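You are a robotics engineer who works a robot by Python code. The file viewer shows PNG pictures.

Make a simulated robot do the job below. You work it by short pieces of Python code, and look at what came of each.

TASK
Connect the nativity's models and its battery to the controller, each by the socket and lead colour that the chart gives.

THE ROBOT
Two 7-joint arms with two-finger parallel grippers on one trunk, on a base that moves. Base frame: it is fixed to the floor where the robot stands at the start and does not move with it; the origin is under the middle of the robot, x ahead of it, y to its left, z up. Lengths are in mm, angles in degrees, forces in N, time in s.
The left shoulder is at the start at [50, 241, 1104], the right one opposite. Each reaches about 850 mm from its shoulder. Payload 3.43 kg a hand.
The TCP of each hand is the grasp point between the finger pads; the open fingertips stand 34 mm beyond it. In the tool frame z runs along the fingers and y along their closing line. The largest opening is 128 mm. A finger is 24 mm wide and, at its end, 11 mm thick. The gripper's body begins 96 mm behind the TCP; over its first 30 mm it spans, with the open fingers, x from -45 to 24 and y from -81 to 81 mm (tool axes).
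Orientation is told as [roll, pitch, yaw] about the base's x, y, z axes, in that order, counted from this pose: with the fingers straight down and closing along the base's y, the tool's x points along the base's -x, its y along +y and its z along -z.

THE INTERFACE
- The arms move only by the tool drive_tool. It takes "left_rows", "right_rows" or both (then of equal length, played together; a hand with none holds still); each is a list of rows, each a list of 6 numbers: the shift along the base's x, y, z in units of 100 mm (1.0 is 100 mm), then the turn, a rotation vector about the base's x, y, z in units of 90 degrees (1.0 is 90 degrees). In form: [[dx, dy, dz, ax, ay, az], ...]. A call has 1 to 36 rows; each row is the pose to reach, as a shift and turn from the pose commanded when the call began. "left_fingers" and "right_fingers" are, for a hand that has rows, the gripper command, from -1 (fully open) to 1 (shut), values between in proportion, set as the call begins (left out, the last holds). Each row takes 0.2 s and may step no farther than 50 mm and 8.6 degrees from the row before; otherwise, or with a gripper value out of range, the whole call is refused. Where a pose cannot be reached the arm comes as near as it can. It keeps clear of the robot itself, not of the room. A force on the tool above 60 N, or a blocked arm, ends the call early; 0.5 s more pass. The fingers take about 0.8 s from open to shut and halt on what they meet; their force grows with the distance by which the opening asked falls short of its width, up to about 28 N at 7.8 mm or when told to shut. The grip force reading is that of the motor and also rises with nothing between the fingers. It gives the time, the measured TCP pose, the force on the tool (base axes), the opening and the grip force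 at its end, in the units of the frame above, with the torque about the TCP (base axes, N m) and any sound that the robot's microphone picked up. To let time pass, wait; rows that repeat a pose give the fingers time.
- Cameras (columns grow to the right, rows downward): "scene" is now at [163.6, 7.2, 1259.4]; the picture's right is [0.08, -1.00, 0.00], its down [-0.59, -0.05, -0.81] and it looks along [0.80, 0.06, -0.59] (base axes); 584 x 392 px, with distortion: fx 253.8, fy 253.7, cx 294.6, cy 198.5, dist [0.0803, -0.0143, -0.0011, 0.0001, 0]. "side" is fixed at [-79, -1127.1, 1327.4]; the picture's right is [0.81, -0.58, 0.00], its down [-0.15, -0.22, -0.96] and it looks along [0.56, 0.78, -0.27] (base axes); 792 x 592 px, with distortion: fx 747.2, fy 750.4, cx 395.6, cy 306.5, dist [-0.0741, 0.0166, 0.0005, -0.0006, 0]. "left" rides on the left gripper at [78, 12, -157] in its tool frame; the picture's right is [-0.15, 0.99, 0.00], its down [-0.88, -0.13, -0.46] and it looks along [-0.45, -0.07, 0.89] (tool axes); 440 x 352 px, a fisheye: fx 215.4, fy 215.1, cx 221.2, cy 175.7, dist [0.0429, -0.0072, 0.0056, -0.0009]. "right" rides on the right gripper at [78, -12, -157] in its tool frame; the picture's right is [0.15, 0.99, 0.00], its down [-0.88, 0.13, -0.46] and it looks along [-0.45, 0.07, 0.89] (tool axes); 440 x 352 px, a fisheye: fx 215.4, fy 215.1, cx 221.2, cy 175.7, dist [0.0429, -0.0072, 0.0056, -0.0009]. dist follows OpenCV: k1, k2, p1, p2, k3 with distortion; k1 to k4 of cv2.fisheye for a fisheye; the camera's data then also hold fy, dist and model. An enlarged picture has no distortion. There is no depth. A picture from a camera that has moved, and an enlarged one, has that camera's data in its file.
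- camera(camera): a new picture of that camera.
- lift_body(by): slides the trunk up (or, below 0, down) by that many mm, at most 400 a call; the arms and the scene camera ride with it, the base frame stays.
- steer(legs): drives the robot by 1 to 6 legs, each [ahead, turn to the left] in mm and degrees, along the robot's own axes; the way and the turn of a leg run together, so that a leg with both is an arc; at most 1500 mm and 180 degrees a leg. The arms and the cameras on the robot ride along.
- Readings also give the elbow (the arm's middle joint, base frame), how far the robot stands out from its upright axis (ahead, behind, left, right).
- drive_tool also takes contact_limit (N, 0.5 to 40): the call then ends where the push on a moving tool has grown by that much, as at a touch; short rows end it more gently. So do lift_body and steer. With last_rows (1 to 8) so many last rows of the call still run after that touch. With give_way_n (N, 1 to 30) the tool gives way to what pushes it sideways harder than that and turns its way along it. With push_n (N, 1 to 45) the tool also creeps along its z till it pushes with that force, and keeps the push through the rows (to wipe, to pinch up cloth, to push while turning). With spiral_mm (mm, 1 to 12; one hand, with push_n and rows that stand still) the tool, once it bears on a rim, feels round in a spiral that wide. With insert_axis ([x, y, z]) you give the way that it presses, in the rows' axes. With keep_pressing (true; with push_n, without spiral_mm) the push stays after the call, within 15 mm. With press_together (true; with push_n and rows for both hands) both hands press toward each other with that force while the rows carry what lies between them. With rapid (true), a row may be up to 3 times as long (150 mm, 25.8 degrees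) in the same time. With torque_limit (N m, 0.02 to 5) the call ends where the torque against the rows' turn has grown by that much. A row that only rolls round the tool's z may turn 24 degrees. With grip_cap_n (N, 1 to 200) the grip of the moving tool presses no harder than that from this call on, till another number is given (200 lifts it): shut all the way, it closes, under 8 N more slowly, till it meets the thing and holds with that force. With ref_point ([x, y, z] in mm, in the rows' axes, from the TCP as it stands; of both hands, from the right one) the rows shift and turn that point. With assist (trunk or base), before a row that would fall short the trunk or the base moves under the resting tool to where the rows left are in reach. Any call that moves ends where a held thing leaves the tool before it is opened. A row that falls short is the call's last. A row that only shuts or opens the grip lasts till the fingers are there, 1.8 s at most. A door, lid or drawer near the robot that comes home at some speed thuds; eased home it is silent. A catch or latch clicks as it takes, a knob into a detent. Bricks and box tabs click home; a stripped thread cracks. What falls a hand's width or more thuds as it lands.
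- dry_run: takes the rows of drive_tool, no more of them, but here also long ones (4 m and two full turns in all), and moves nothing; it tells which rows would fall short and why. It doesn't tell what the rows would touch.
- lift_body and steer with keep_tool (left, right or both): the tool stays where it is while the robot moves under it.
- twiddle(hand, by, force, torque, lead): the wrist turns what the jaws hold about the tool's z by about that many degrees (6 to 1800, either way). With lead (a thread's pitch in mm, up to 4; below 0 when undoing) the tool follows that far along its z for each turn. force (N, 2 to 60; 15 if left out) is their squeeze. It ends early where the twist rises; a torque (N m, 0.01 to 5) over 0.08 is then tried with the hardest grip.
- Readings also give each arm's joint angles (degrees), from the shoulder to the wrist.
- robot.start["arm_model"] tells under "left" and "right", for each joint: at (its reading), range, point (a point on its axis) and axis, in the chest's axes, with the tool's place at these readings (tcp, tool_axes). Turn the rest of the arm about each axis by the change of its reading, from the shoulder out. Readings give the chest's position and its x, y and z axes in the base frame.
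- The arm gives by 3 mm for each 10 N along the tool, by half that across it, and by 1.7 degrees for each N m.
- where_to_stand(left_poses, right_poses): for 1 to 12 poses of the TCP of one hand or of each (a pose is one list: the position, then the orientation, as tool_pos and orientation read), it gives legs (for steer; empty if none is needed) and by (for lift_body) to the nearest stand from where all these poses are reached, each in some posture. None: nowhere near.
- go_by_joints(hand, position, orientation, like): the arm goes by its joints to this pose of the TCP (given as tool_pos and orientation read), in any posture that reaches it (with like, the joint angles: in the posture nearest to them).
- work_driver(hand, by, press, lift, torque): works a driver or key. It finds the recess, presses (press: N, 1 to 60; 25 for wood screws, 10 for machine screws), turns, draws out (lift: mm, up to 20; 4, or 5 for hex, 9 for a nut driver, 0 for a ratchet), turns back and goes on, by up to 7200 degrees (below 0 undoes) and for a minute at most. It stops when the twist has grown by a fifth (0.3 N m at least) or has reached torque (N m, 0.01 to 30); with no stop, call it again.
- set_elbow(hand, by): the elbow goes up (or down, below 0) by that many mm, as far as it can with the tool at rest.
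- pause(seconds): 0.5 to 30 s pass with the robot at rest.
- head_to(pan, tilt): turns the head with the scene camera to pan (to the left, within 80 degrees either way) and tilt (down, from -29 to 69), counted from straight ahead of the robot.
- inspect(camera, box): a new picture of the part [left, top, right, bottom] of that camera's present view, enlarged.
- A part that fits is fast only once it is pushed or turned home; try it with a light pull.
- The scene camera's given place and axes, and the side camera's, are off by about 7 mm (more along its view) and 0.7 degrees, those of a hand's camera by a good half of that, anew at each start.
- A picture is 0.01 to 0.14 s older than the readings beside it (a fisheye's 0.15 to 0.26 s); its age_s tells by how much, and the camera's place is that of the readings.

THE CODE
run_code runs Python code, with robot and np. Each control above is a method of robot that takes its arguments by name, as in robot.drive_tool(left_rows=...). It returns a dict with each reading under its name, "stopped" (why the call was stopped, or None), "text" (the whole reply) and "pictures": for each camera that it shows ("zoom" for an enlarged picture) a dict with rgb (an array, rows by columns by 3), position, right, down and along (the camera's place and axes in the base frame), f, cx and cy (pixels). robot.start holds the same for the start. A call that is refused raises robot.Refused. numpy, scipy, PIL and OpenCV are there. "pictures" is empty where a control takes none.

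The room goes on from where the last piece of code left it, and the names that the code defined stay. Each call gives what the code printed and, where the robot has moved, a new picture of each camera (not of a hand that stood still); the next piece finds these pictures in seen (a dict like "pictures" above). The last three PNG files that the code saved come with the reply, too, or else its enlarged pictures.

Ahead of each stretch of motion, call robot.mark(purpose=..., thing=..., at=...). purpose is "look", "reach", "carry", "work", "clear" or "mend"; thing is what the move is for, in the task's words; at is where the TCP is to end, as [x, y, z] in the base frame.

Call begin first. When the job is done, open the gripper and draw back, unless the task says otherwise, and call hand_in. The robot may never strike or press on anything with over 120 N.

Request:
begin()

```text
The code runs in /workdir/runs/start0.
time: 0.0
left_tool_pos: [383.1, 216.7, 1180.9]
left_orientation: [0.0, 0.0, 0.1]
left_ft_force: [0.7, 0.3, -0.3]
left_moment: [0.03, -0.03, 0.01]
left_opening: 128.2
left_gripper_force: 0.1
left_joint angles: [-24.1, 144.1, 56.6, 90.3, -40.6, 102.5, -135.8]
left_elbow: [167.6, 407.2, 1337.9]
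right_tool_pos: [357.9, -103.2, 1143.8]
right_orientation: [0.0, 0.0, 0.1]
right_ft_force: [1.0, 0.5, 0.2]
right_moment: [-0.01, -0.01, 0.04]
right_opening: 128.0
right_gripper_force: 0.1
right_joint angles: [117.9, 26.7, -71.9, 96.4, 121.2, -115.2, 80.9]
right_elbow: [299.9, -362.8, 1243.8]
trunk travel left (down, up): [-275.0, 126.0]
robot x, y, heading: [-1.3, 2.4, 0.1]
stands out: [432.0, 280.0, 483.0, 430.0]
chest position: [0.5, 0.2, 1103.9]
chest axes: [[1.0, 0.0, 0.0], [0.0, 1.0, 0.0], [0.0, 0.0, 1.0]]
head pan, tilt: [4.4, 36.4]
at 0 s; pictures: scene, right, left, side
```

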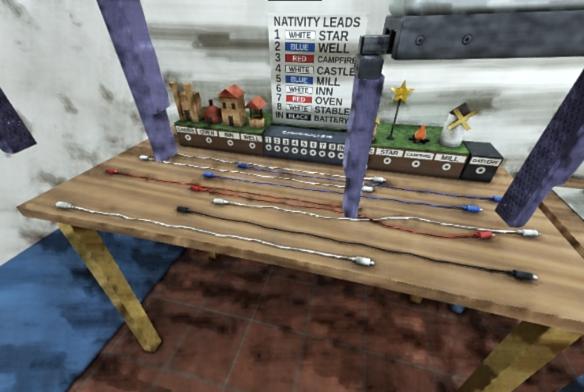

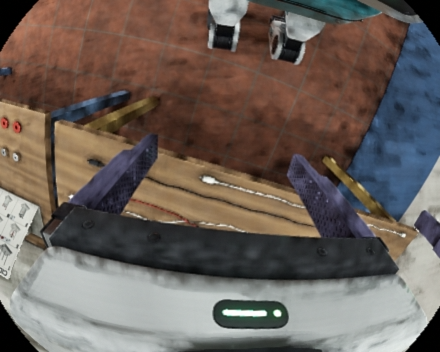

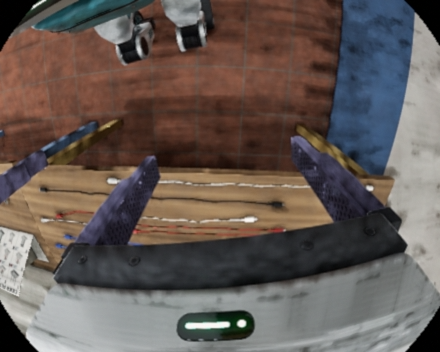

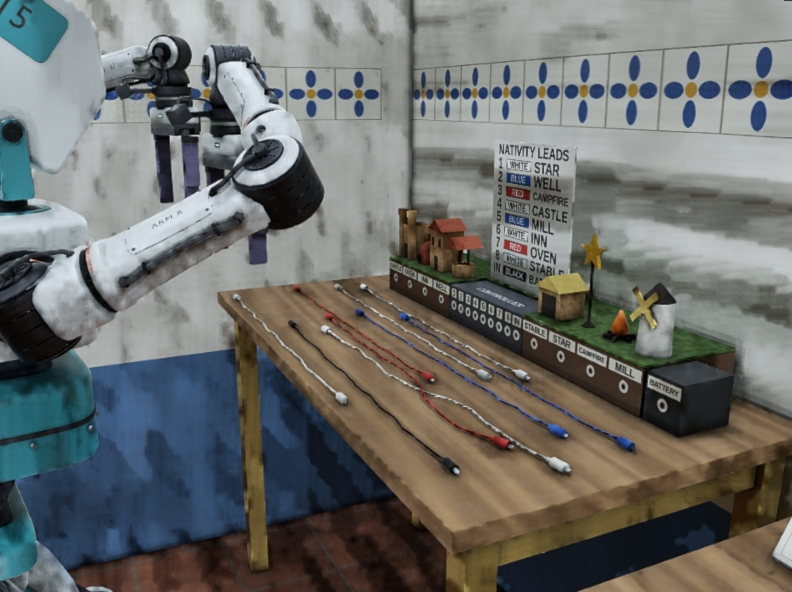

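```python
from PIL import Image
print(robot.start.keys())
for k,v in robot.start['pictures'].items():
    print(k,{a:(b if a!='rgb' else b.shape) for a,b in v.items()})
print(robot.start['arm_model'])
r=robot.inspect(camera='scene',box=[250,0,390,170])
print(r['text'])
r=robot.inspect(camera='side',box=[380,230,620,400])
print(r['text'])
r=robot.inspect(camera='side',box=[520,270,760,450])
```

```text
dict_keys(['stopped', 'text', 'time', 'left_tool_pos', 'left_orientation', 'left_ft_force', 'left_moment', 'left_opening', 'left_gripper_force', 'left_joint angles', 'left_elbow', 'right_tool_pos', 'right_orientation', 'right_ft_force', 'right_moment', 'right_opening', 'right_gripper_force', 'right_joint angles', 'right_elbow', 'trunk travel left (down, up)', 'robot x, y, heading', 'stands out', 'chest position', 'chest axes', 'head pan, tilt', 'pictures', 'arm_model'])
scene {'position': array([ 163.6,    7.2, 1259.4]), 'right': array([ 0.0764, -0.9971,  0.    ]), 'down': array([-0.5912, -0.0453, -0.8052]), 'along': array([ 0.8029,  0.0615, -0.593 ]), 'f': 253.8, 'cx': 294.6, 'cy': 198.5, 'fy': 253.7, 'dist': array([ 0.0803, -0.0143, -0.0011,  0.0001,  0.    ]), 'model': 'radial', 'age_s': 0.051, 'rgb': (392, 584, 3)}
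right {'position': array([ 280.6, -113.2, 1300. ]), 'right': array([-0.1469,  0.9891,  0.0015]), 'down': array([0.8805, 0.13  , 0.4559]), 'along': array([ 0.4508,  0.0684, -0.89  ]), 'f': 215.4, 'cx': 221.2, 'cy': 175.7, 'fy': 215.1, 'dist': array([ 0.0429, -0.0072,  0.0056, -0.0009]), 'model': 'fisheye', 'age_s': 0.196, 'rgb': (352, 440, 3)}
left {'position': array([ 306.4,  226.5, 1337.3]), 'right': array([ 1.451e-01,  9.895e-01, -8.000e-04]), 'down': array([ 0.8809, -0.1287,  0.4555]), 'along': array([ 0.4506, -0.0668, -0.8902]), 'f': 215.4, 'cx': 221.2, 'cy': 175.7, 'fy': 215.1, 'dist': array([ 0.0429, -0.0072,  0.0056, -0.0009]), 'model': 'fisheye', 'age_s': 0.182, 'rgb': (352, 440, 3)}
side {'position': array([  -79. , -1127.1,  1327.4]), 'right': array([ 0.813 , -0.5822,  0.    ]), 'down': array([-0.1545, -0.2157, -0.9641]), 'along': array([ 0.5613,  0.7839, -0.2654]), 'f': 747.2, 'cx': 395.6, 'cy': 306.5, 'fy': 750.4, 'dist': array([-0.0741,  0.0166,  0.0005, -0.0006,  0.    ]), 'model': 'radial', 'age_s': 0.042, 'rgb': (592, 792, 3)}
{'left': {'at': [-24.12, 144.14, 56.59, 90.33, -40.64, 102.5, -135.77], 'range': [[-66.0, 170.0], [-23.0, 147.0], [-147.0, 147.0], [2.0, 144.0], [-164.0, 164.0], [-115.0, 115.0], [-172.0, 172.0]], 'point': [[50.0, 176.8, 0.0], [50.0, 241.2, 0.0], [80.8, 295.6, 68.8], [166.7, 409.2, 233.7], [240.7, 355.6, 269.4], [383.5, 216.9, 313.7], [383.6, 216.9, 258.7]], 'axis': [[0.0, -1.0, 0.0], [0.9127, 0.0, -0.4086], [-0.3312, -0.5858, -0.7397], [0.6301, 0.4462, -0.6355], [-0.7004, 0.6799, -0.2171], [0.6965, 0.7176, 0.0003], [-0.0007, 0.0002, 1.0]], 'slides': [False, False, False, False, False, False, False], 'tcp': [383.7, 216.8, 77.7], 'tool_axes': [[-1.0, -0.0016, -0.0007], [-0.0016, 1.0, -0.0002], [0.0007, -0.0002, -1.0]]}, 'right': {'at':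 [117.91, 26.75, -71.88, 96.4, 121.17, -115.16, 80.95], 'range': [[-66.0, 170.0], [-23.0, 147.0], [-147.0, 147.0], [2.0, 144.0], [-164.0, 164.0], [-115.0, 115.0], [-172.0, 172.0]], 'point': [[50.0, -176.7, 0.0], [50.0, -241.1, 0.0], [123.4, -283.0, 38.9], [299.3, -363.7, 139.1], [329.2, -285.0, 189.3], [358.4, -102.7, 276.1], [358.4, -102.6, 221.1]], 'axis': [[0.0, -1.0, 0.0], [0.468, 0.0, -0.8837], [0.7892, -0.45, 0.418], [-0.5685, -0.2778, 0.7744], [0.1429, 0.8936, 0.4255], [0.9875, -0.1579, -0.0001], [-0.0001, 0.0003, -1.0]], 'slides': [False, False, False, False, False, False, False], 'tcp': [358.4, -102.6, 40.1], 'tool_axes': [[-1.0, 0.0005, 0.0001], [0.0005, 1.0, 0.0003], [-0.0001, 0.0003, -1.0]]}}
2.42 times; it has an f, cx and cy of its own
3.28 times; it has an f, cx and cy of its own
at 0 s; pictures: 002_zoom.png, 003_zoom.png, 004_zoom.png
```

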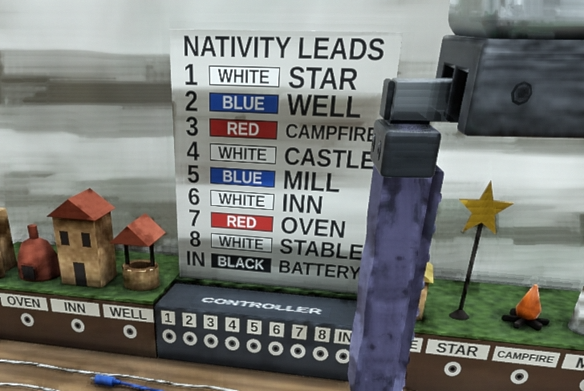

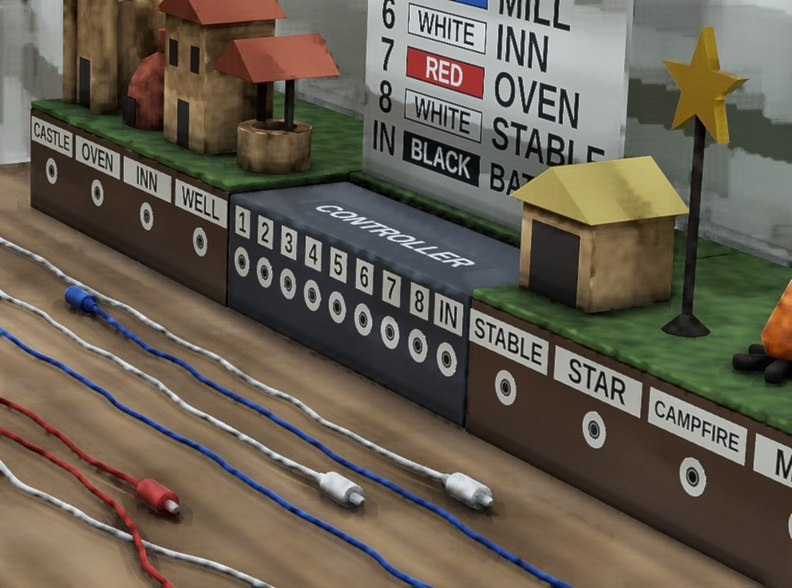

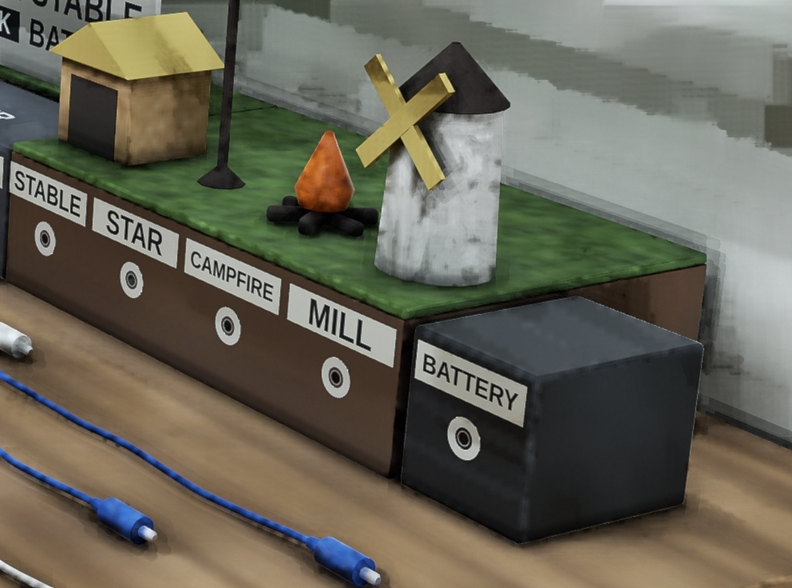

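```python
def save(img,name,scale=1):
    im=Image.fromarray(img)
    if scale!=1: im=im.resize((int(im.width*scale),int(im.height*scale)),Image.LANCZOS)
    im.save(name)
r=robot.inspect(camera='side',box=[210,260,510,460]); z1=r['pictures']['zoom']
r=robot.inspect(camera='side',box=[400,330,680,520]); z2=r['pictures']['zoom']
r=robot.inspect(camera='scene',box=[20,110,300,290]); z3=r['pictures']['zoom']
print({a:(b if a!='rgb' else b.shape) for a,b in z3.items()})
```

```text
{'position': array([ 163.6,    7.2, 1259.4]), 'right': array([ 0.0764, -0.9971,  0.    ]), 'down': array([-0.5912, -0.0453, -0.8052]), 'along': array([ 0.8029,  0.0615, -0.593 ]), 'f': 557.0, 'cx': 568.3, 'cy': 192.2, 'age_s': 0.051, 'rgb': (391, 584, 3)}
at 0 s; pictures: 005_zoom.png, 006_zoom.png, 007_zoom.png
```

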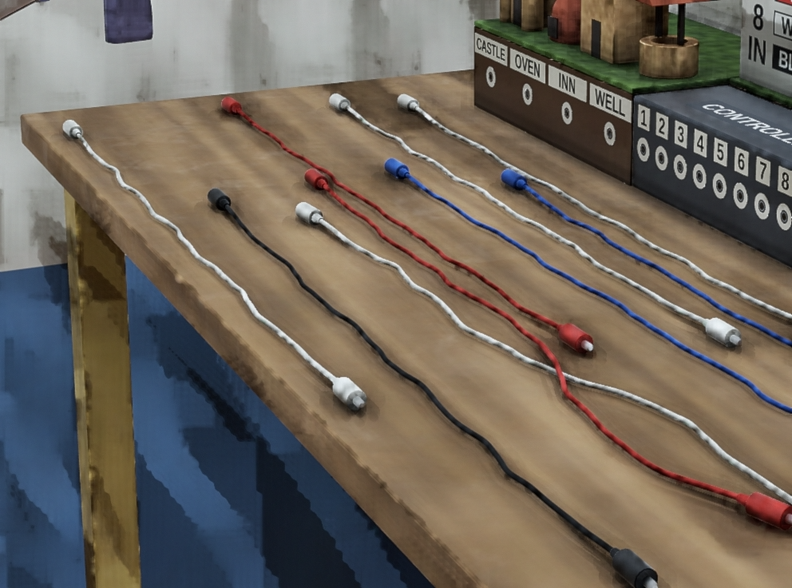

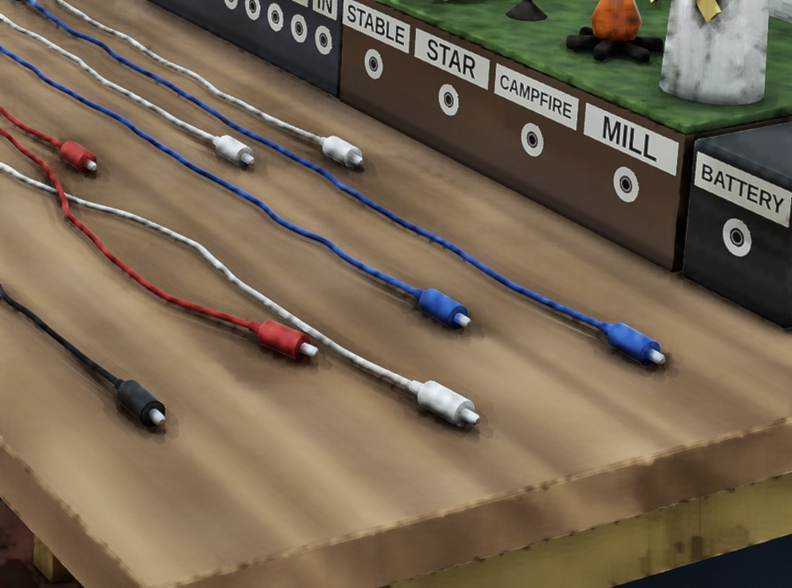

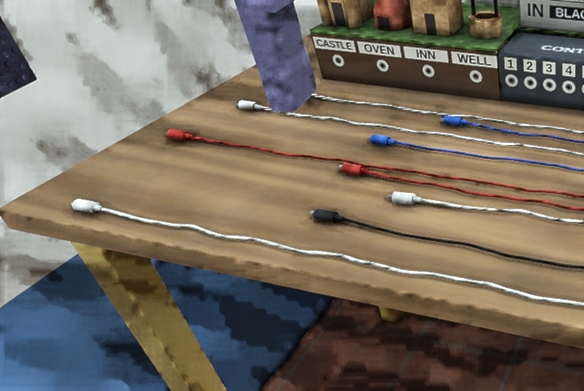

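```python
r=robot.inspect(camera='scene',box=[300,120,584,310]); z4=r['pictures']['zoom']
r=robot.inspect(camera='scene',box=[160,100,400,250]); z5=r['pictures']['zoom']
```

```text
at 0 s; pictures: 008_zoom.png, 009_zoom.png
```

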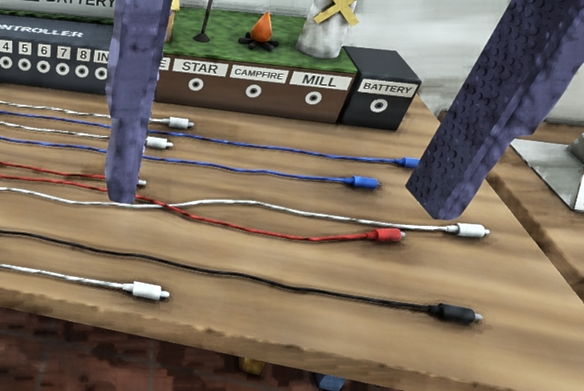

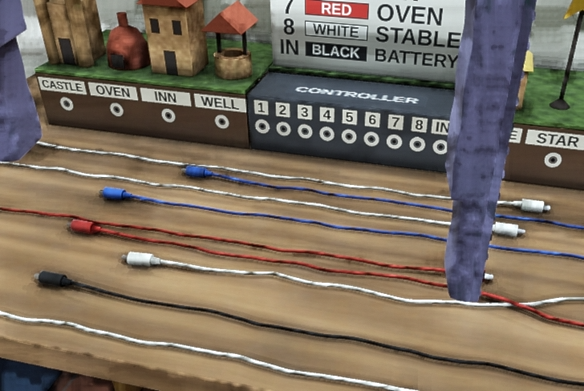

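```python
import cv2
from scipy.spatial.transform import Rotation as Rot
np.set_printoptions(precision=1,suppress=True,linewidth=160)
def camR(c): 
    return np.array([c['right'],c['down'],c['along']],float)   # rows
def K(c): return np.array([[c['f'],0,c['cx']],[0,c.get('fy',c['f']),c['cy']],[0,0,1.]])
def ray(c,uv):
    p=np.array(uv,float).reshape(-1,1,2)
    m=c.get('model')
    if m=='fisheye': n=cv2.fisheye.undistortPoints(p,K(c),np.array(c['dist'],float).reshape(4,1))
    elif m=='radial': n=cv2.undistortPointsIter(p,K(c),np.array(c['dist'],float),None,None,(3,50,1e-9))
    else: n=(p-[c['cx'],c['cy']])/[c['f'],c.get('fy',c['f'])]
    n=n.reshape(-1,2); d=np.c_[n,np.ones(len(n))]@camR(c)
    d/=np.linalg.norm(d,axis=1,keepdims=True)
    return d[0] if np.ndim(uv)==1 else d
def proj(c,P):
    P=np.array(P,float); q=(P.reshape(-1,3)-c['position'])@camR(c).T
    m=c.get('model')
    if m=='fisheye':
        r=np.hypot(q[:,0],q[:,1]); th=np.arctan2(r,q[:,2]); k=c['dist']
        td=th*(1+k[0]*th**2+k[1]*th**4+k[2]*th**6+k[3]*th**8)
        s=td/np.maximum(r,1e-9); uv=np.c_[q[:,0]*s*c['f']+c['cx'],q[:,1]*s*c['fy']+c['cy']]
    elif m=='radial':
        uv=cv2.projectPoints(q.reshape(-1,1,3),np.zeros(3),np.zeros(3),K(c),np.array(c['dist'],float))[0].reshape(-1,2)
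    else: uv=np.c_[q[:,0]/q[:,2]*c['f']+c['cx'],q[:,1]/q[:,2]*c.get('fy',c['f'])+c['cy']]
    return uv[0] if P.ndim==1 else uv
def tri(obs):
    A=np.zeros((3,3));b=np.zeros(3)
    for c,uv in obs:
        d=ray(c,uv);M=np.eye(3)-np.outer(d,d);A+=M;b+=M@c['position']
    P=np.linalg.solve(A,b)
    return P,[float(np.linalg.norm(np.cross(P-c['position'],ray(c,uv)))) for c,uv in obs]
def onz(c,uv,z):
    d=ray(c,uv); return c['position']+d*(z-c['position'][2])/d[2]
S0=robot.start['pictures']
zs1=robot.inspect(camera='side',box=[380,230,620,400])['pictures']['zoom']
zs2=robot.inspect(camera='side',box=[520,270,760,450])['pictures']['zoom']
pairs={'castle':((z5,(66,103)),(zs1,(51.5,170))),'oven':((z5,(116,109)),(zs1,(97,192))),'inn':((z5,(167,115)),(zs1,(147,216))),'well':((z5,(220,121.5)),(zs1,(200,242))),
'1':((z5,(263,127)),(zs1,(242,261))),'5':((z5,(350,136.5)),(zs1,(337,306))),'8':((z5,(418,144.5)),(zs1,(417,345))),
'star':((z4,(195,84)),(zs2,(131.5,280))),'camp':((z4,(253.5,91)),(zs2,(228,325))),'mill':((z4,(313,98)),(zs2,(336,377))),'batt':((z4,(379,105)),(zs2,(464,438))),
'w_front_L':((z3,(86,206)),(z1,(72,128))),'blk_L':((z3,(324,215)),(z1,(219,199))),'w3_L':((z3,(402,199)),(z1,(308,213))),'red_L':((z3,(177,135)),(z1,(231,105))),
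'w_front_R':((z4,(147,290)),(z1,(347,392))),'blk_R':((z4,(456,314)),(z2,(137,401))),'w3_R':((z4,(471,230)),(z2,(444,402))),'red_R':((z4,(387,235)),(z2,(284,339))),'blue_R':((z4,(366,182)),(z2,(441,308)))}
for k,o in pairs.items():
    print(k,*tri(o))
```

```text
castle [1081.3  494.6  858.6] [3.1489847027770996, 3.148984702777076]
oven [1062.7  406.   859.7] [3.343916116795947, 3.3439161167957345]
inn [1046.9  320.2  859.7] [3.4563096235582935, 3.456309623558047]
well [1029.6  233.9  860. ] [3.603830736886047, 3.603830736885928]
1 [1012.5  165.6  862.5] [4.485153868571691, 4.485153868571621]
5 [986.5  36.1 864.4] [4.345372762048163, 4.345372762048353]
8 [967.9 -59.6 864.7] [4.300778325754408, 4.300778325754743]
star [ 936.7 -236.1  864.7] [4.123909371066041, 4.123909371066106]
camp [ 919.4 -321.5  865.7] [4.685575312292337, 4.685575312292751]
mill [ 904.3 -405.4  865.5] [4.728941215373144, 4.728941215373182]
batt [ 888.  -493.7  866.3] [4.374939538872547, 4.374939538872238]
w_front_L [684.2 667.  825.1] [5.850046058198695, 5.850046058198487]
blk_L [683.4 351.3 828.7] [4.58631242081234, 4.586312420812419]
w3_L [722.4 264.5 830. ] [5.136251244035575, 5.1362512440357575]
red_L [867.3 670.1 821.8] [4.886458588491126, 4.886458588491076]
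w_front_R [ 532.2 -109.6  838.2] [3.7134335129235527, 3.7134335129233693]
blk_R [ 525.8 -405.6  838.1] [4.193462003229328, 4.19346200322928]
w3_R [ 650.7 -495.   837.5] [3.9321199095690598, 3.9321199095689665]
red_R [ 636.1 -395.2  836.6] [4.1983694814680135, 4.198369481467812]
blue_R [ 734.4 -416.7  836.6] [3.5696723645191875, 3.569672364519063]
at 0 s; pictures: 010_zoom.png, 011_zoom.png
```

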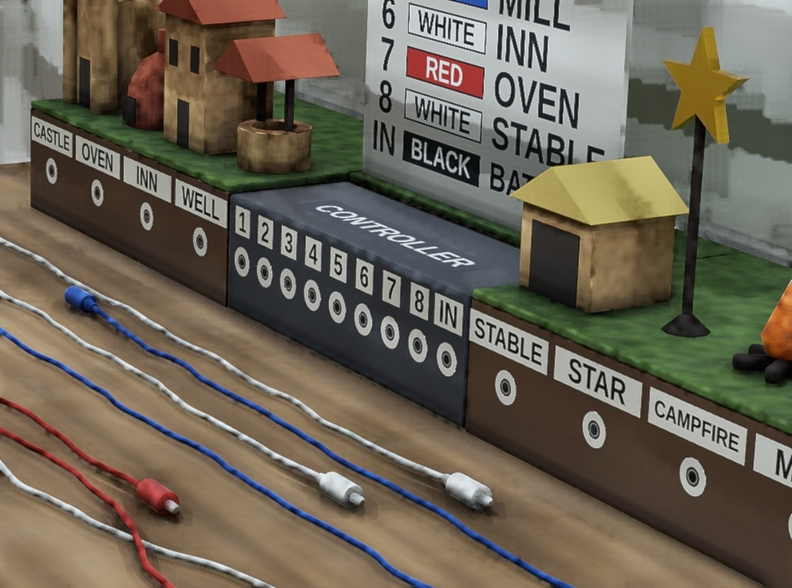

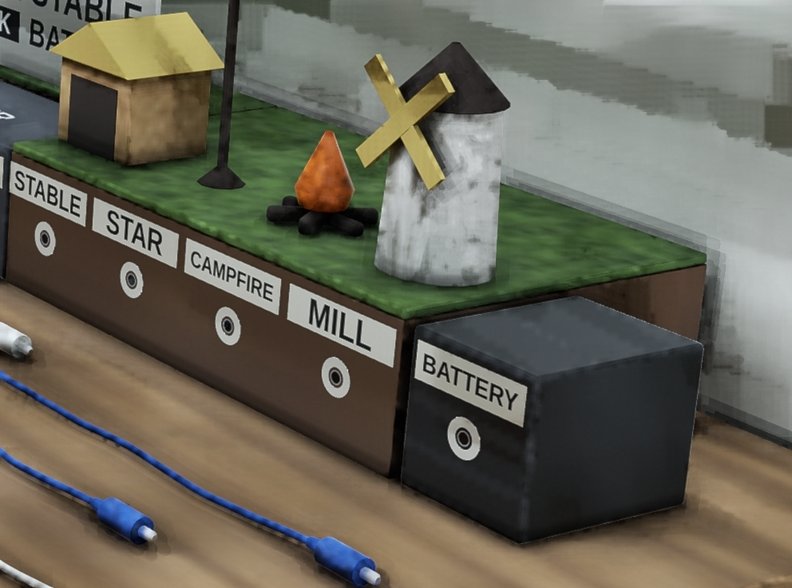

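```python
a=robot.inspect(camera='side',box=[110,30,330,280])['pictures']['zoom']
b=robot.inspect(camera='side',box=[0,250,400,592])['pictures']['zoom']
c=robot.inspect(camera='side',box=[480,410,600,500])['pictures']['zoom']
za,zb,zc=a,b,c
```

```text
at 0 s; pictures: 012_zoom.png, 013_zoom.png, 014_zoom.png
```

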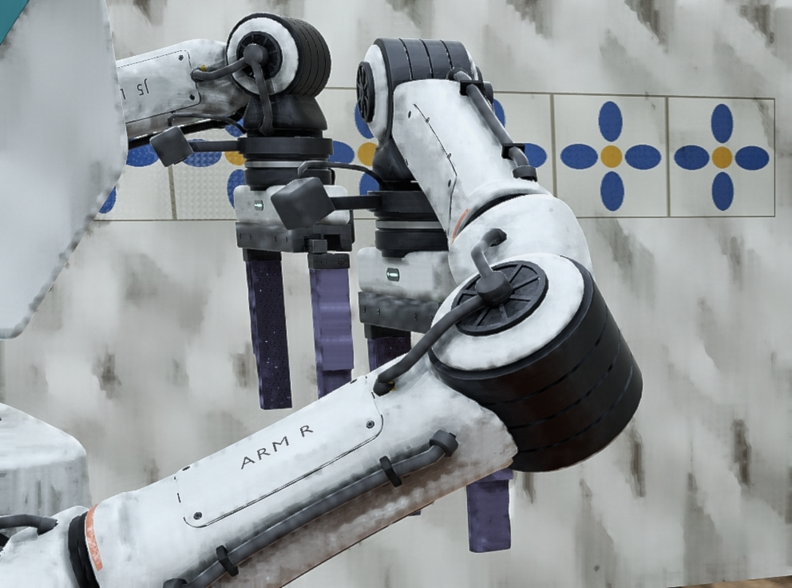

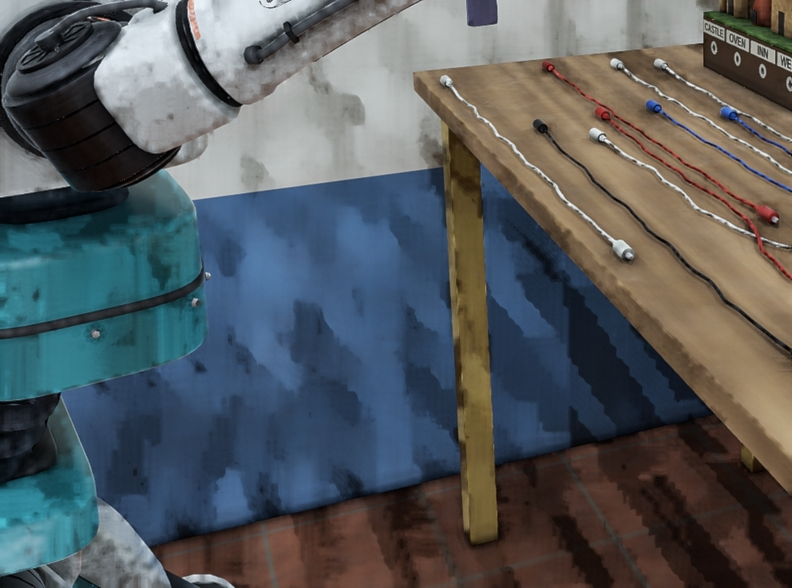

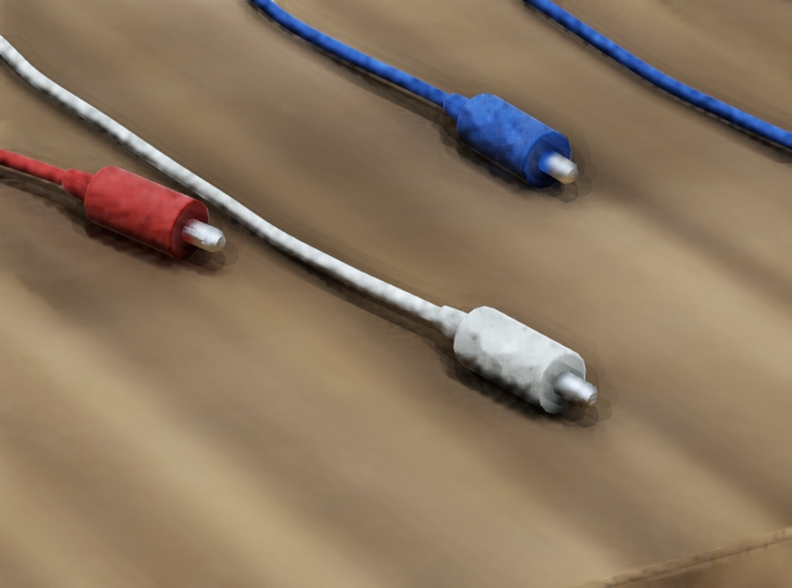

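```python
sc,sd,cl,cr=S0['scene'],S0['side'],S0['left'],S0['right']
print('corner FL',tri([(sc,(18,207)),(sd,(218,292))]),tri([(sc,(18,207)),(sd,(218,292)),(cl,(392,178))]))
print('corner FR',tri([(sd,(454,533)),(cr,(56,121))]))
print('edge',onz(sc,(300,270),822),onz(sc,(583,334),828), onz(sd,(454,533),828))
# wrist views of plugs
print('wfront R',tri([(cl,(113,181)),(cr,(207,180))]),tri([(cl,(113,181)),(cr,(207,180)),(sd,(342,398))]))
print('blk R',tri([(cl,(45,189)),(cr,(94,162))]))
print('wfront L',tri([(cl,(370,188)),(cr,(404,235))]))
# casters
print('caster',tri([(cl,(190,38)),(cr,(291,50))]),tri([(cl,(133,51)),(cr,(224,37))]))
# torso silhouette on the side view
for uv in [(100,400),(98,440),(50,500),(45,560),(110,588)]:
    d=ray(sd,uv); 
    print(uv,[ (sd['position']+d*(y-sd['position'][1])/d[1]).round() for y in (-100,0,100)])
# plug size
P=onz(zc,(520,358),837); dist=np.linalg.norm(P-zc['position']); print(P,dist,zc['f'],dist/zc['f'])
for uv in [(476,335),(563,383),(590,395),(440,318)]: print(onz(zc,uv,837))
save(cl['rgb'],'l.png',2.5); save(cr['rgb'],'r.png',2.5)
```

```text
corner FL (array([681.4, 789.5, 813.6]), [6.454775244969434, 6.45477524496957]) (array([661.4, 752.6, 825.9]), [8.470438716281878, 9.98651351887921, 5.6951247640436655])
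corner FR (array([ 427.1, -531.8,  831.7]), [5.491671132834561, 5.491671132834567])
edge [504.9  22.  822. ] [ 420.4 -431.5  828. ] [ 438.3 -525.6  828. ]
wfront R (array([ 525.2, -110.3,  850.2]), [0.48681132291178514, 0.48681132291200746]) (array([ 530.7, -113.8,  842.4]), [2.489805073894403, 3.8372297635763153, 3.3953583947115664])
blk R (array([ 521.4, -407.8,  841.4]), [0.10844746084877922, 0.10844746084880952])
wfront L (array([646.8, 621.2, 866.5]), [1.909737010566135, 1.909737010566124])
caster (array([146.8, 129.7, 469.6]), [3.3287247405215865, 3.328724740521574]) (array([ 137.5, -122.3,  418.9]), [0.20699865274098528, 0.20699865274094637])
(100, 400) [array([ 146., -100.,  926.]), array([167.,   0., 887.]), array([189., 100., 848.])]
(98, 440) [array([ 136., -100.,  867.]), array([157.,   0., 822.]), array([178., 100., 778.])]
(50, 500) [array([  62., -100.,  795.]), array([ 76.,   0., 744.]), array([ 89., 100., 692.])]
(45, 560) [array([  43., -100.,  706.]), array([ 55.,   0., 645.]), array([ 67., 100., 585.])]
(110, 588) [array([ 126., -100.,  626.]), array([146.,   0., 557.]), array([166., 100., 489.])]
[ 658.7 -491.9  837. ] 1090.0423694648284 4804.6 0.22687473868060365
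[ 659.  -478.9  837. ]
[ 657.6 -505.1  837. ]
[ 658.2 -512.2  837. ]
[ 658.5 -468.7  837. ]
at 0 s; pictures: l.png, r.png
```

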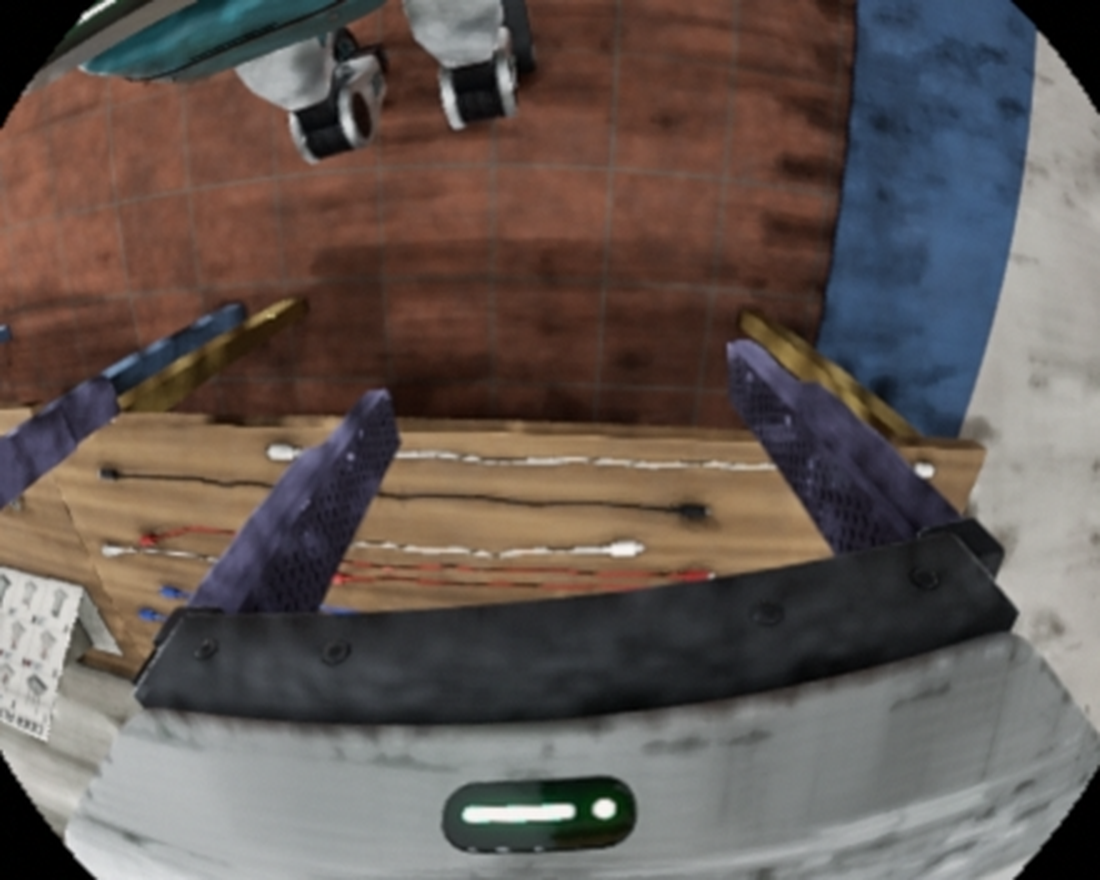

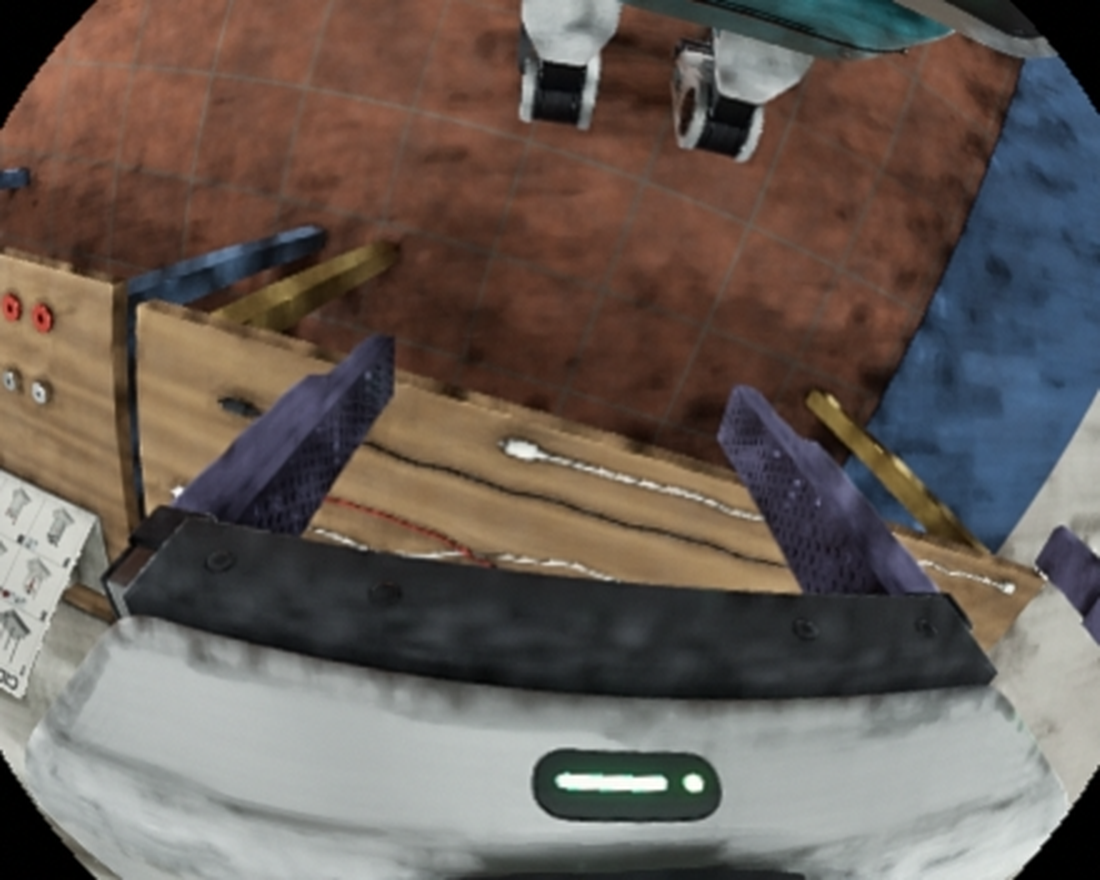

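```python
def Z(cam,box): return robot.inspect(camera=cam,box=box)['pictures']['zoom']
zsa=Z('side',[380,240,480,315]); zsb=Z('side',[440,275,560,365]); zsc=Z('side',[590,345,710,435])
```

```text
at 0 s; pictures: 015_zoom.png, 016_zoom.png, 017_zoom.png
```

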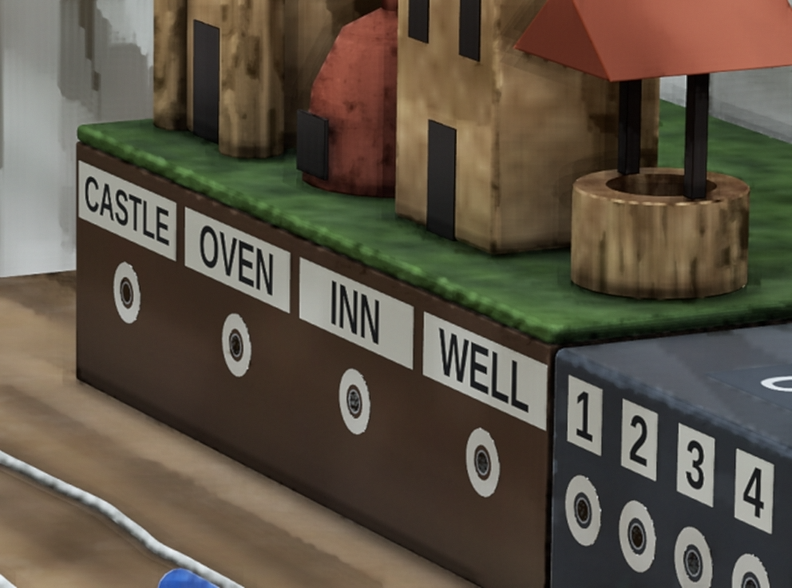

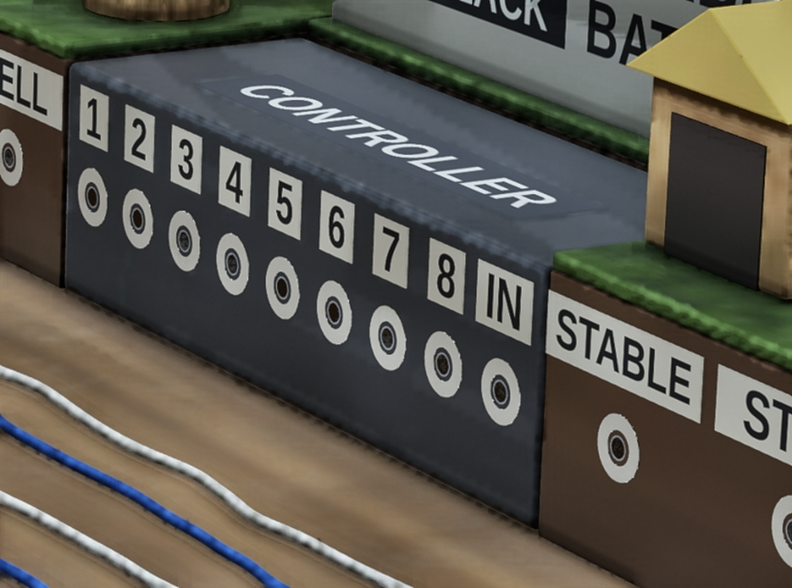

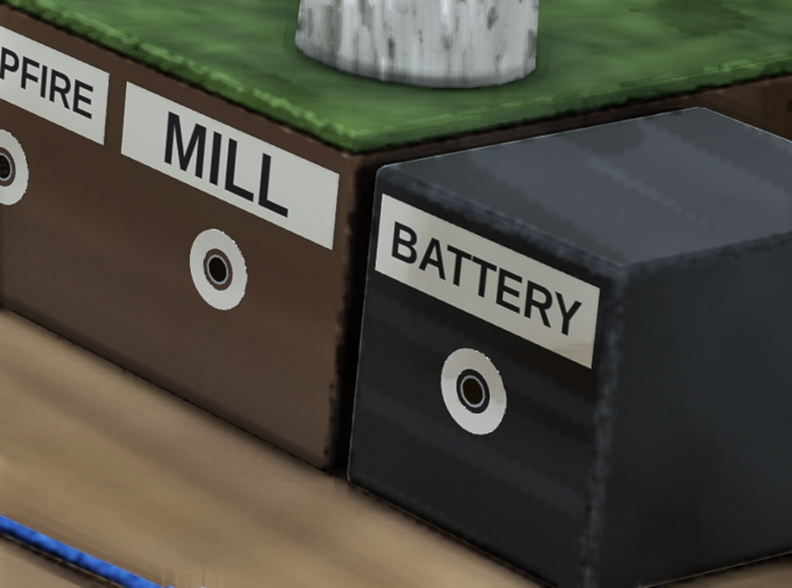

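```python
from scipy import ndimage as ndi
from scipy.optimize import least_squares
def ringc(c,uv,R):
    g=c['rgb'].astype(float).mean(2); u,v=int(round(uv[0])),int(round(uv[1])); R=int(R)
    u0,v0=max(u-R,0),max(v-R,0)
    s=g[v0:v+R+1,u0:u+R+1]
    k=4; s=cv2.resize(s,None,fx=k,fy=k,interpolation=cv2.INTER_CUBIC)
    hi=np.percentile(s,95); lo=np.percentile(s,20)
    m=ndi.binary_fill_holes(s>(hi+lo)/2); L,n=ndi.label(m)
    l=L[int((uv[1]-v0+.5)*k),int((uv[0]-u0+.5)*k)]
    if l==0: return None
    yy,xx=np.nonzero(L==l)
    if yy.min()==0 or xx.min()==0 or yy.max()==s.shape[0]-1 or xx.max()==s.shape[1]-1: return None
    return np.array([(xx.mean()+.5)/k-.5+u0,(yy.mean()+.5)/k-.5+v0]),len(xx)/k/k
zca=Z('scene',[168,110,268,160]); zcb=Z('scene',[260,120,360,175]); zcc=Z('scene',[370,135,500,190])
```

```text
at 0 s; pictures: 018_zoom.png, 019_zoom.png, 020_zoom.png
```

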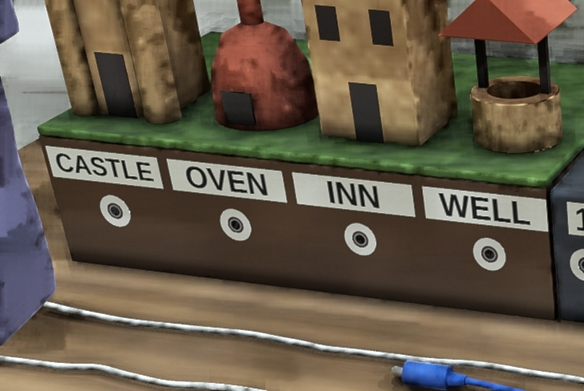

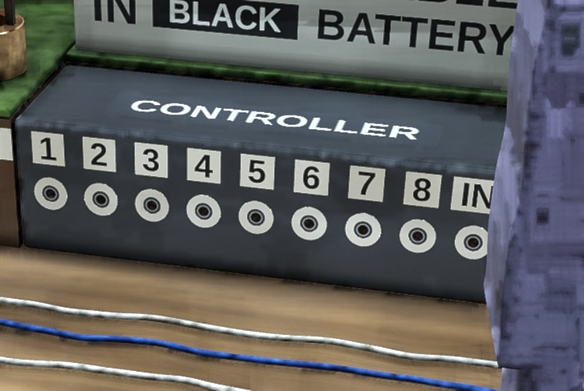

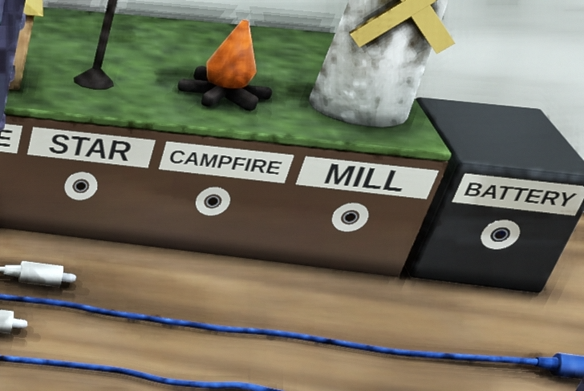

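```python
SOCK=['castle','oven','inn','well','1','2','3','4','5','6','7','8','IN','stable','star','camp','mill','batt']
raw=[(zsa,'side',{'castle':(127,292),'oven':(236,345),'inn':(355,401),'well':(483,463)},42),
(zsb,'side',{'1':(92,197),'2':(137,219),'3':(184,241),'4':(233,264),'5':(283,288),'6':(334,313),'7':(387,338),'8':(443,364),'IN':(501,391),'stable':(619,448)},40),
(zsc,'side',{'mill':(218,269),'batt':(474,391)},52),(zs2,'side',{'star':(131.5,280),'camp':(228,325)},26),
(zca,'scene',{'castle':(115,210),'oven':(236,224),'inn':(360,239),'well':(489,254)},24),
(zcb,'scene',{'1':(50,193),'2':(100,199),'3':(151,205),'4':(203,211),'5':(256,217),'6':(309,223),'7':(363,229),'8':(418,236)},23),
(zcc,'scene',{'star':(81,186),'camp':(212,201),'mill':(350,217),'batt':(500,234)},25)]
OB=[]  # (name, camkey, cam, uv, sigma_px)
for c,k,d,R in raw:
    for n,uv in d.items():
        r=ringc(c,uv,R)
        if r is None: print('fail',n,k); OB.append((n,k,c,np.array(uv,float),1.0))
        else: OB.append((n,k,c,r[0],0.5)); 
for n in ['w_front_L','blk_L','w3_L','red_L','w_front_R','blk_R','w3_R','red_R','blue_R']:
    OB.append((n,'scene',pairs[n][0][0],np.array(pairs[n][0][1],float),1.0)); OB.append((n,'side',pairs[n][1][0],np.array(pairs[n][1][1],float),1.5))
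f=lambda p:(np.array(p)+.5)/2.5-.5
OB+= [('w_front_R','left',cl,f((281,452)),.7),('w_front_R','right',cr,f((521,449)),.7),('blk_R','left',cl,f((109,473)),.7),('blk_R','right',cr,f((236,406)),.7),
('w_front_L','left',cl,f((924,469)),.7),('w_front_L','right',cr,f((1008,588)),.7),('blk_L','left',cl,f((694,512)),.7),('w3_L','left',cl,f((625,549)),.7),('red_L','left',cl,f((700,577)),1.),('w3_R','left',cl,f((113,550)),.7),('red_R','left',cl,f((149,540)),.7)]
PL=['w_front_L','blk_L','w3_L','red_L','w_front_R','blk_R','w3_R','red_R','blue_R']
CK=['scene','side','left','right']
def corr(c,e):
    # e: 3 shift (camera axes), 3 rotation (camera axes, deg)
    R=camR(c); R2=Rot.from_rotvec(np.radians(e[3:6])).as_matrix()@R
    d=dict(c); d['position']=np.array(c['position'])+R.T@e[:3]; d['right'],d['down'],d['along']=R2
    return d
def unpack(x):
    E={k:x[6*i:6*i+6] for i,k in enumerate(CK)}; x=x[24:]
    ang,d0,zs,zp=x[:4]; U=np.array([np.cos(np.radians(ang)),np.sin(np.radians(ang)),0]); V=np.array([-U[1],U[0],0])
    P={}
    for i,n in enumerate(SOCK): P[n]=U*(d0+x[22+i])+V*x[4+i]+[0,0,zs]
    for i,n in enumerate(PL): P[n]=np.array([x[40+2*i],x[41+2*i],zp])
    return E,P,U,V
def res(x):
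    E,P,U,V=unpack(x); r=[]
    for n,k,c,uv,s in OB: r+=list((proj(corr(c,E[k]),P[n])-uv)/s)
    for k in CK:
        sp,sa=(4.,.4) if k in('scene','side') else (2.3,.25)
        r+=list(E[k][:3]/[sp,sp,sp*1.5])+list(E[k][3:]/sa)
    r+=list(x[24+22:24+40]/1.0)
    return np.array(r)
x0=np.r_[np.zeros(24),-11,961,862,835,[692,602,514,426,356,323,290,257,224,191,158,125,92,34,-53,-140,-225,-315],np.zeros(18),np.concatenate([tri(pairs[n])[0][:2] for n in PL])]
sol=least_squares(res,x0); E0,P0,U,V=unpack(sol.x)
print('rms',np.sqrt(np.mean(sol.fun**2)),sol.x[24:28])
C=np.linalg.inv(sol.jac.T@sol.jac); print('sd',np.sqrt(np.diag(C))[24:32].round(2))
for k in CK: print(k,np.round(E0[k],2).tolist())
for n in SOCK+PL: print(n,P0[n],round(P0[n]@U,1),round(P0[n]@V,1))
def onplane(c,uv,N,d0):
    d=ray(c,uv); return c['position']+d*(d0-c['position']@N)/(d@N)
d0=sol.x[25]
for c,k,uv in [(zsa,'side',(78,377)),(zsa,'side',(474,588)),(zsb,'side',(64,288)),(zsb,'side',(538,528)),(zsc,'side',(0,308)),(zsc,'side',(328,470)),(zsc,'side',(348,480)),(zca,'scene',(72,259)),(zca,'scene',(553,320)),(zcc,'scene',(402,277)),(zsb,'side',(70,64)),(zsc,'side',(358,140))]:
    print(k,onplane(corr(c,E0[k]),uv,U,d0))
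```

```text
rms 5.06709720568357 [-10.6 960.8 858.7 832. ]
sd [0.2 4.  3.5 3.2 5.3 4.8 4.5 4.1]
scene [-4.12, -6.45, 17.06, 0.44, -1.18, -0.41]
side [0.38, 2.78, -0.32, 0.26, -0.11, -0.82]
left [-2.15, -4.16, -16.1, 0.35, -1.64, 0.08]
right [-0.8, 1.83, 11.8, 0.12, 0.43, -0.47]
castle [1062.5  456.8  858.7] 960.5 644.3
oven [1047.3  374.3  858.7] 960.7 560.4
inn [1031.8  291.6  858.7] 960.7 476.2
well [1016.4  208.8  858.7] 960.8 392.0
1 [1005.2  148.3  858.7] 960.8 330.5
2 [999.4 117.1 858.7] 960.9 298.7
3 [993.6  85.9 858.7] 960.9 266.9
4 [987.7  54.5 858.7] 960.9 235.1
5 [981.9  23.3 858.7] 960.9 203.3
6 [976.   -8.1 858.7] 960.9 171.4
7 [970.1 -39.4 858.7] 960.8 139.5
8 [964.3 -70.7 858.7] 960.9 107.7
IN [ 958.2 -102.4  858.7] 960.7 75.4
stable [ 946.9 -163.1  858.7] 960.7 13.7
star [ 931.4 -246.2  858.7] 960.8 -70.8
camp [ 915.7 -329.7  858.7] 960.7 -155.8
mill [ 900.1 -413.2  858.7] 960.7 -240.8
batt [ 883.6 -500.7  858.7] 960.6 -329.9
w_front_L [682.4 637.8 832. ] 553.6 752.3
blk_L [683.4 337.3 832. ] 609.8 457.1
w3_L [722.4 253.1 832. ] 663.6 381.5
red_L [824.9 576.1 832. ] 705.0 717.8
w_front_R [ 535.8 -112.1  832. ] 547.3 -11.7
blk_R [ 526.8 -408.4  832. ] 592.8 -304.7
w3_R [ 649.5 -499.2  832. ] 730.1 -371.4
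red_R [ 635.8 -399.2  832. ] 698.3 -275.6
blue_R [ 731.5 -422.5  832. ] 796.7 -280.9
side [1070.4  497.8  819.5]
side [1017.4  213.8  817.3]
side [1008.8  167.9  819.5]
side [ 954.2 -124.2  820.9]
side [ 915.3 -332.1  817.8]
side [ 892.1 -456.2  819.8]
side [ 890.8 -463.1  819.9]
scene [1070.4  497.6  820.4]
scene [1009.5  171.6  819.2]
scene [ 891.8 -458.   819.1]
side [1008.2  164.7  903.5]
side [ 892.  -457.2  908.8]
at 0 s; pictures: none, as the robot has not moved
```

```python
OB=[o for o in OB if not(o[0]=='red_L' and o[1]=='left')]
sol=least_squares(res,x0); E0,P0,U,V=unpack(sol.x)
print('rms',np.sqrt(np.mean(sol.fun**2)),sol.x[24:28].round(2).tolist())
print([(o[0],o[1],sol.fun[2*i:2*i+2].round(1)) for i,o in enumerate(OB) if np.abs(sol.fun[2*i:2*i+2]).max()>1.5])
for k in CK: print(k,np.round(E0[k],2).tolist())
for n in SOCK+PL: print(n,P0[n],round(P0[n]@U,1),round(P0[n]@V,1))
d0=sol.x[25]
for c,k,uv in [(zsa,'side',(78,377)),(zsa,'side',(474,588)),(zsb,'side',(64,288)),(zsb,'side',(538,528)),(zsc,'side',(0,308)),(zsc,'side',(328,470)),(zsc,'side',(348,480)),(zca,'scene',(72,259)),(zca,'scene',(553,320)),(zcc,'scene',(402,277)),(zsb,'side',(70,64)),(zsc,'side',(358,140))]:
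    print(k,onplane(corr(c,E0[k]),uv,U,d0))
zp=sol.x[27]
for k,c,uv in [('scene',sc,(18,207)),('side',sd,(218,292)),('side',sd,(454,533)),('scene',sc,(300,270))]:
    p=onz(corr(c,E0[k]),uv,zp-8); print('edge',p,p@U,p@V)
```

```text
rms 0.3424620678000384 [-10.05, 946.06, 880.01, 849.29]
[]
scene [-0.23, -2.91, -5.0, -0.33, -0.43, 0.13]
side [-0.95, -1.02, -0.08, -0.21, 0.43, 0.06]
left [0.65, -0.77, 1.62, -0.08, 0.1, 0.11]
right [-1.08, 0.06, 1.44, -0.03, 0.22, 0.03]
castle [1043.6  467.4  880. ] 946.0 642.4
oven [1028.9  384.2  880. ] 946.1 557.9
inn [1014.1  300.8  880. ] 946.0 473.3
well [999.4 217.6 880. ] 946.1 388.7
1 [988.6 156.8 880. ] 946.1 327.0
2 [983.1 125.5 880. ] 946.1 295.2
3 [977.5  94.2 880. ] 946.1 263.4
4 [971.9  62.8 880. ] 946.1 231.5
5 [966.4  31.4 880. ] 946.1 199.7
6 [960.8   0.  880. ] 946.1 167.8
7 [955.2 -31.4 880. ] 946.0 135.9
8 [949.7 -62.7 880. ] 946.1 104.1
IN [944.1 -94.2 880. ] 946.0 72.1
stable [ 933.3 -154.9  880. ] 946.0 10.4
star [ 918.6 -238.   880. ] 946.0 -74.0
camp [ 903.8 -321.3  880. ] 946.0 -158.6
mill [ 889.1 -404.6  880. ] 946.1 -243.2
batt [ 873.6 -491.8  880. ] 946.1 -331.7
w_front_L [655.9 628.7 849.3] 536.1 733.6
blk_L [661.9 332.7 849.3] 593.6 443.1
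w3_L [702.  250.6 849.3] 647.5 369.3
red_L [828.6 627.1 849.3] 706.4 762.1
w_front_R [ 523.3 -111.2  849.3] 534.7 -18.1
blk_R [ 517.9 -405.3  849.3] 580.7 -308.7
w3_R [ 641.3 -493.8  849.3] 717.7 -374.3
red_R [ 626.4 -394.8  849.3] 685.7 -279.4
blue_R [ 723.  -416.   849.3] 784.6 -283.4
side [1050.7  506.9  841.3]
side [1000.1  221.7  839.2]
side [992.  175.7 841.4]
side [ 940.1 -116.7  842.8]
side [ 903.3 -324.4  839.8]
side [ 881.4 -448.1  841.8]
side [ 880.1 -455.   841.9]
scene [1050.9  508.4  841.9]
scene [992.7 180.1 840.8]
scene [ 881.3 -448.6  840.8]
side [991.7 174.4 924.3]
side [ 881.4 -448.   929.4]
edge [648.6 737.4 841.3] 509.8988146055111 839.3502976837816
edge [649.6 739.6 841.3] 510.50027939002325 841.6171745758547
edge [ 423.9 -530.9  841.3] 510.1131499840018 -448.7751597444785
edge [495.9  17.6 841.3] 485.17338406566705 103.94137278618518
at 0 s; pictures: none, as the robot has not moved
```

```python
def T(u,v,z): return U*u+V*v+np.array([0,0,z])
def topview(cams,z,u0=490,u1=960,v0=-460,v1=850,s=1.0,grid=True):
    us=np.arange(u1,u0,-1/s); vs=np.arange(v1,v0,-1/s)
    uu,vv=np.meshgrid(us,vs,indexing='ij')
    P=uu.reshape(-1,1)*U+vv.reshape(-1,1)*V+[0,0,z]
    out=np.zeros((len(us),len(vs),3),np.uint8)
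    for c in cams:
        uv=fproj(c,P).reshape(len(us),len(vs),2).astype(np.float32)
        h,w=c['rgb'].shape[:2]
        m=(uv[...,0]>=0)&(uv[...,0]<=w-1)&(uv[...,1]>=0)&(uv[...,1]<=h-1)&(((P-c['position'])@c['along']).reshape(len(us),len(vs))>0)
        im=cv2.remap(c['rgb'],uv[...,0],uv[...,1],cv2.INTER_CUBIC); out[m]=im[m]
    if grid:
        st=grid if not isinstance(grid,bool) else 100
        for v in range(int(np.ceil(v0/st))*st,int(v1),st):
            x=int(round((v1-v)*s)); cv2.line(out,(x,0),(x,8),(255,255,0),1); cv2.putText(out,str(v),(x-14,22),0,.4,(255,255,0),1)
        for u in range(int(np.ceil(u0/st))*st,int(u1),st):
            y=int(round((u1-u)*s)); cv2.line(out,(0,y),(8,y),(255,255,0),1); cv2.putText(out,str(u),(10,y+4),0,.4,(255,255,0),1)
    return out
def fproj(c,P):
    if c.get('model')=='radial':
        q=(P-c['position'])@camR(c).T; x=q[:,0]/q[:,2]; y=q[:,1]/q[:,2]; r2=np.minimum(x*x+y*y,3.5); k1,k2,p1,p2,k3=c['dist']
        f=1+k1*r2+k2*r2**2+k3*r2**3
        return np.c_[(x*f+2*p1*x*y+p2*(r2+2*x*x))*c['f']+c['cx'],(y*f+p1*(r2+2*y*y)+2*p2*x*y)*c['fy']+c['cy']]
    return proj(c,P)
a=topview([corr(c,E0['side']) for c in (sd,z1,z2)],846); b=topview([corr(c,E0['scene']) for c in (sc,z3,z4,z5)],846)
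save(np.vstack([a,b]),'top.png')
```

```text
at 0 s; pictures: top.png
```

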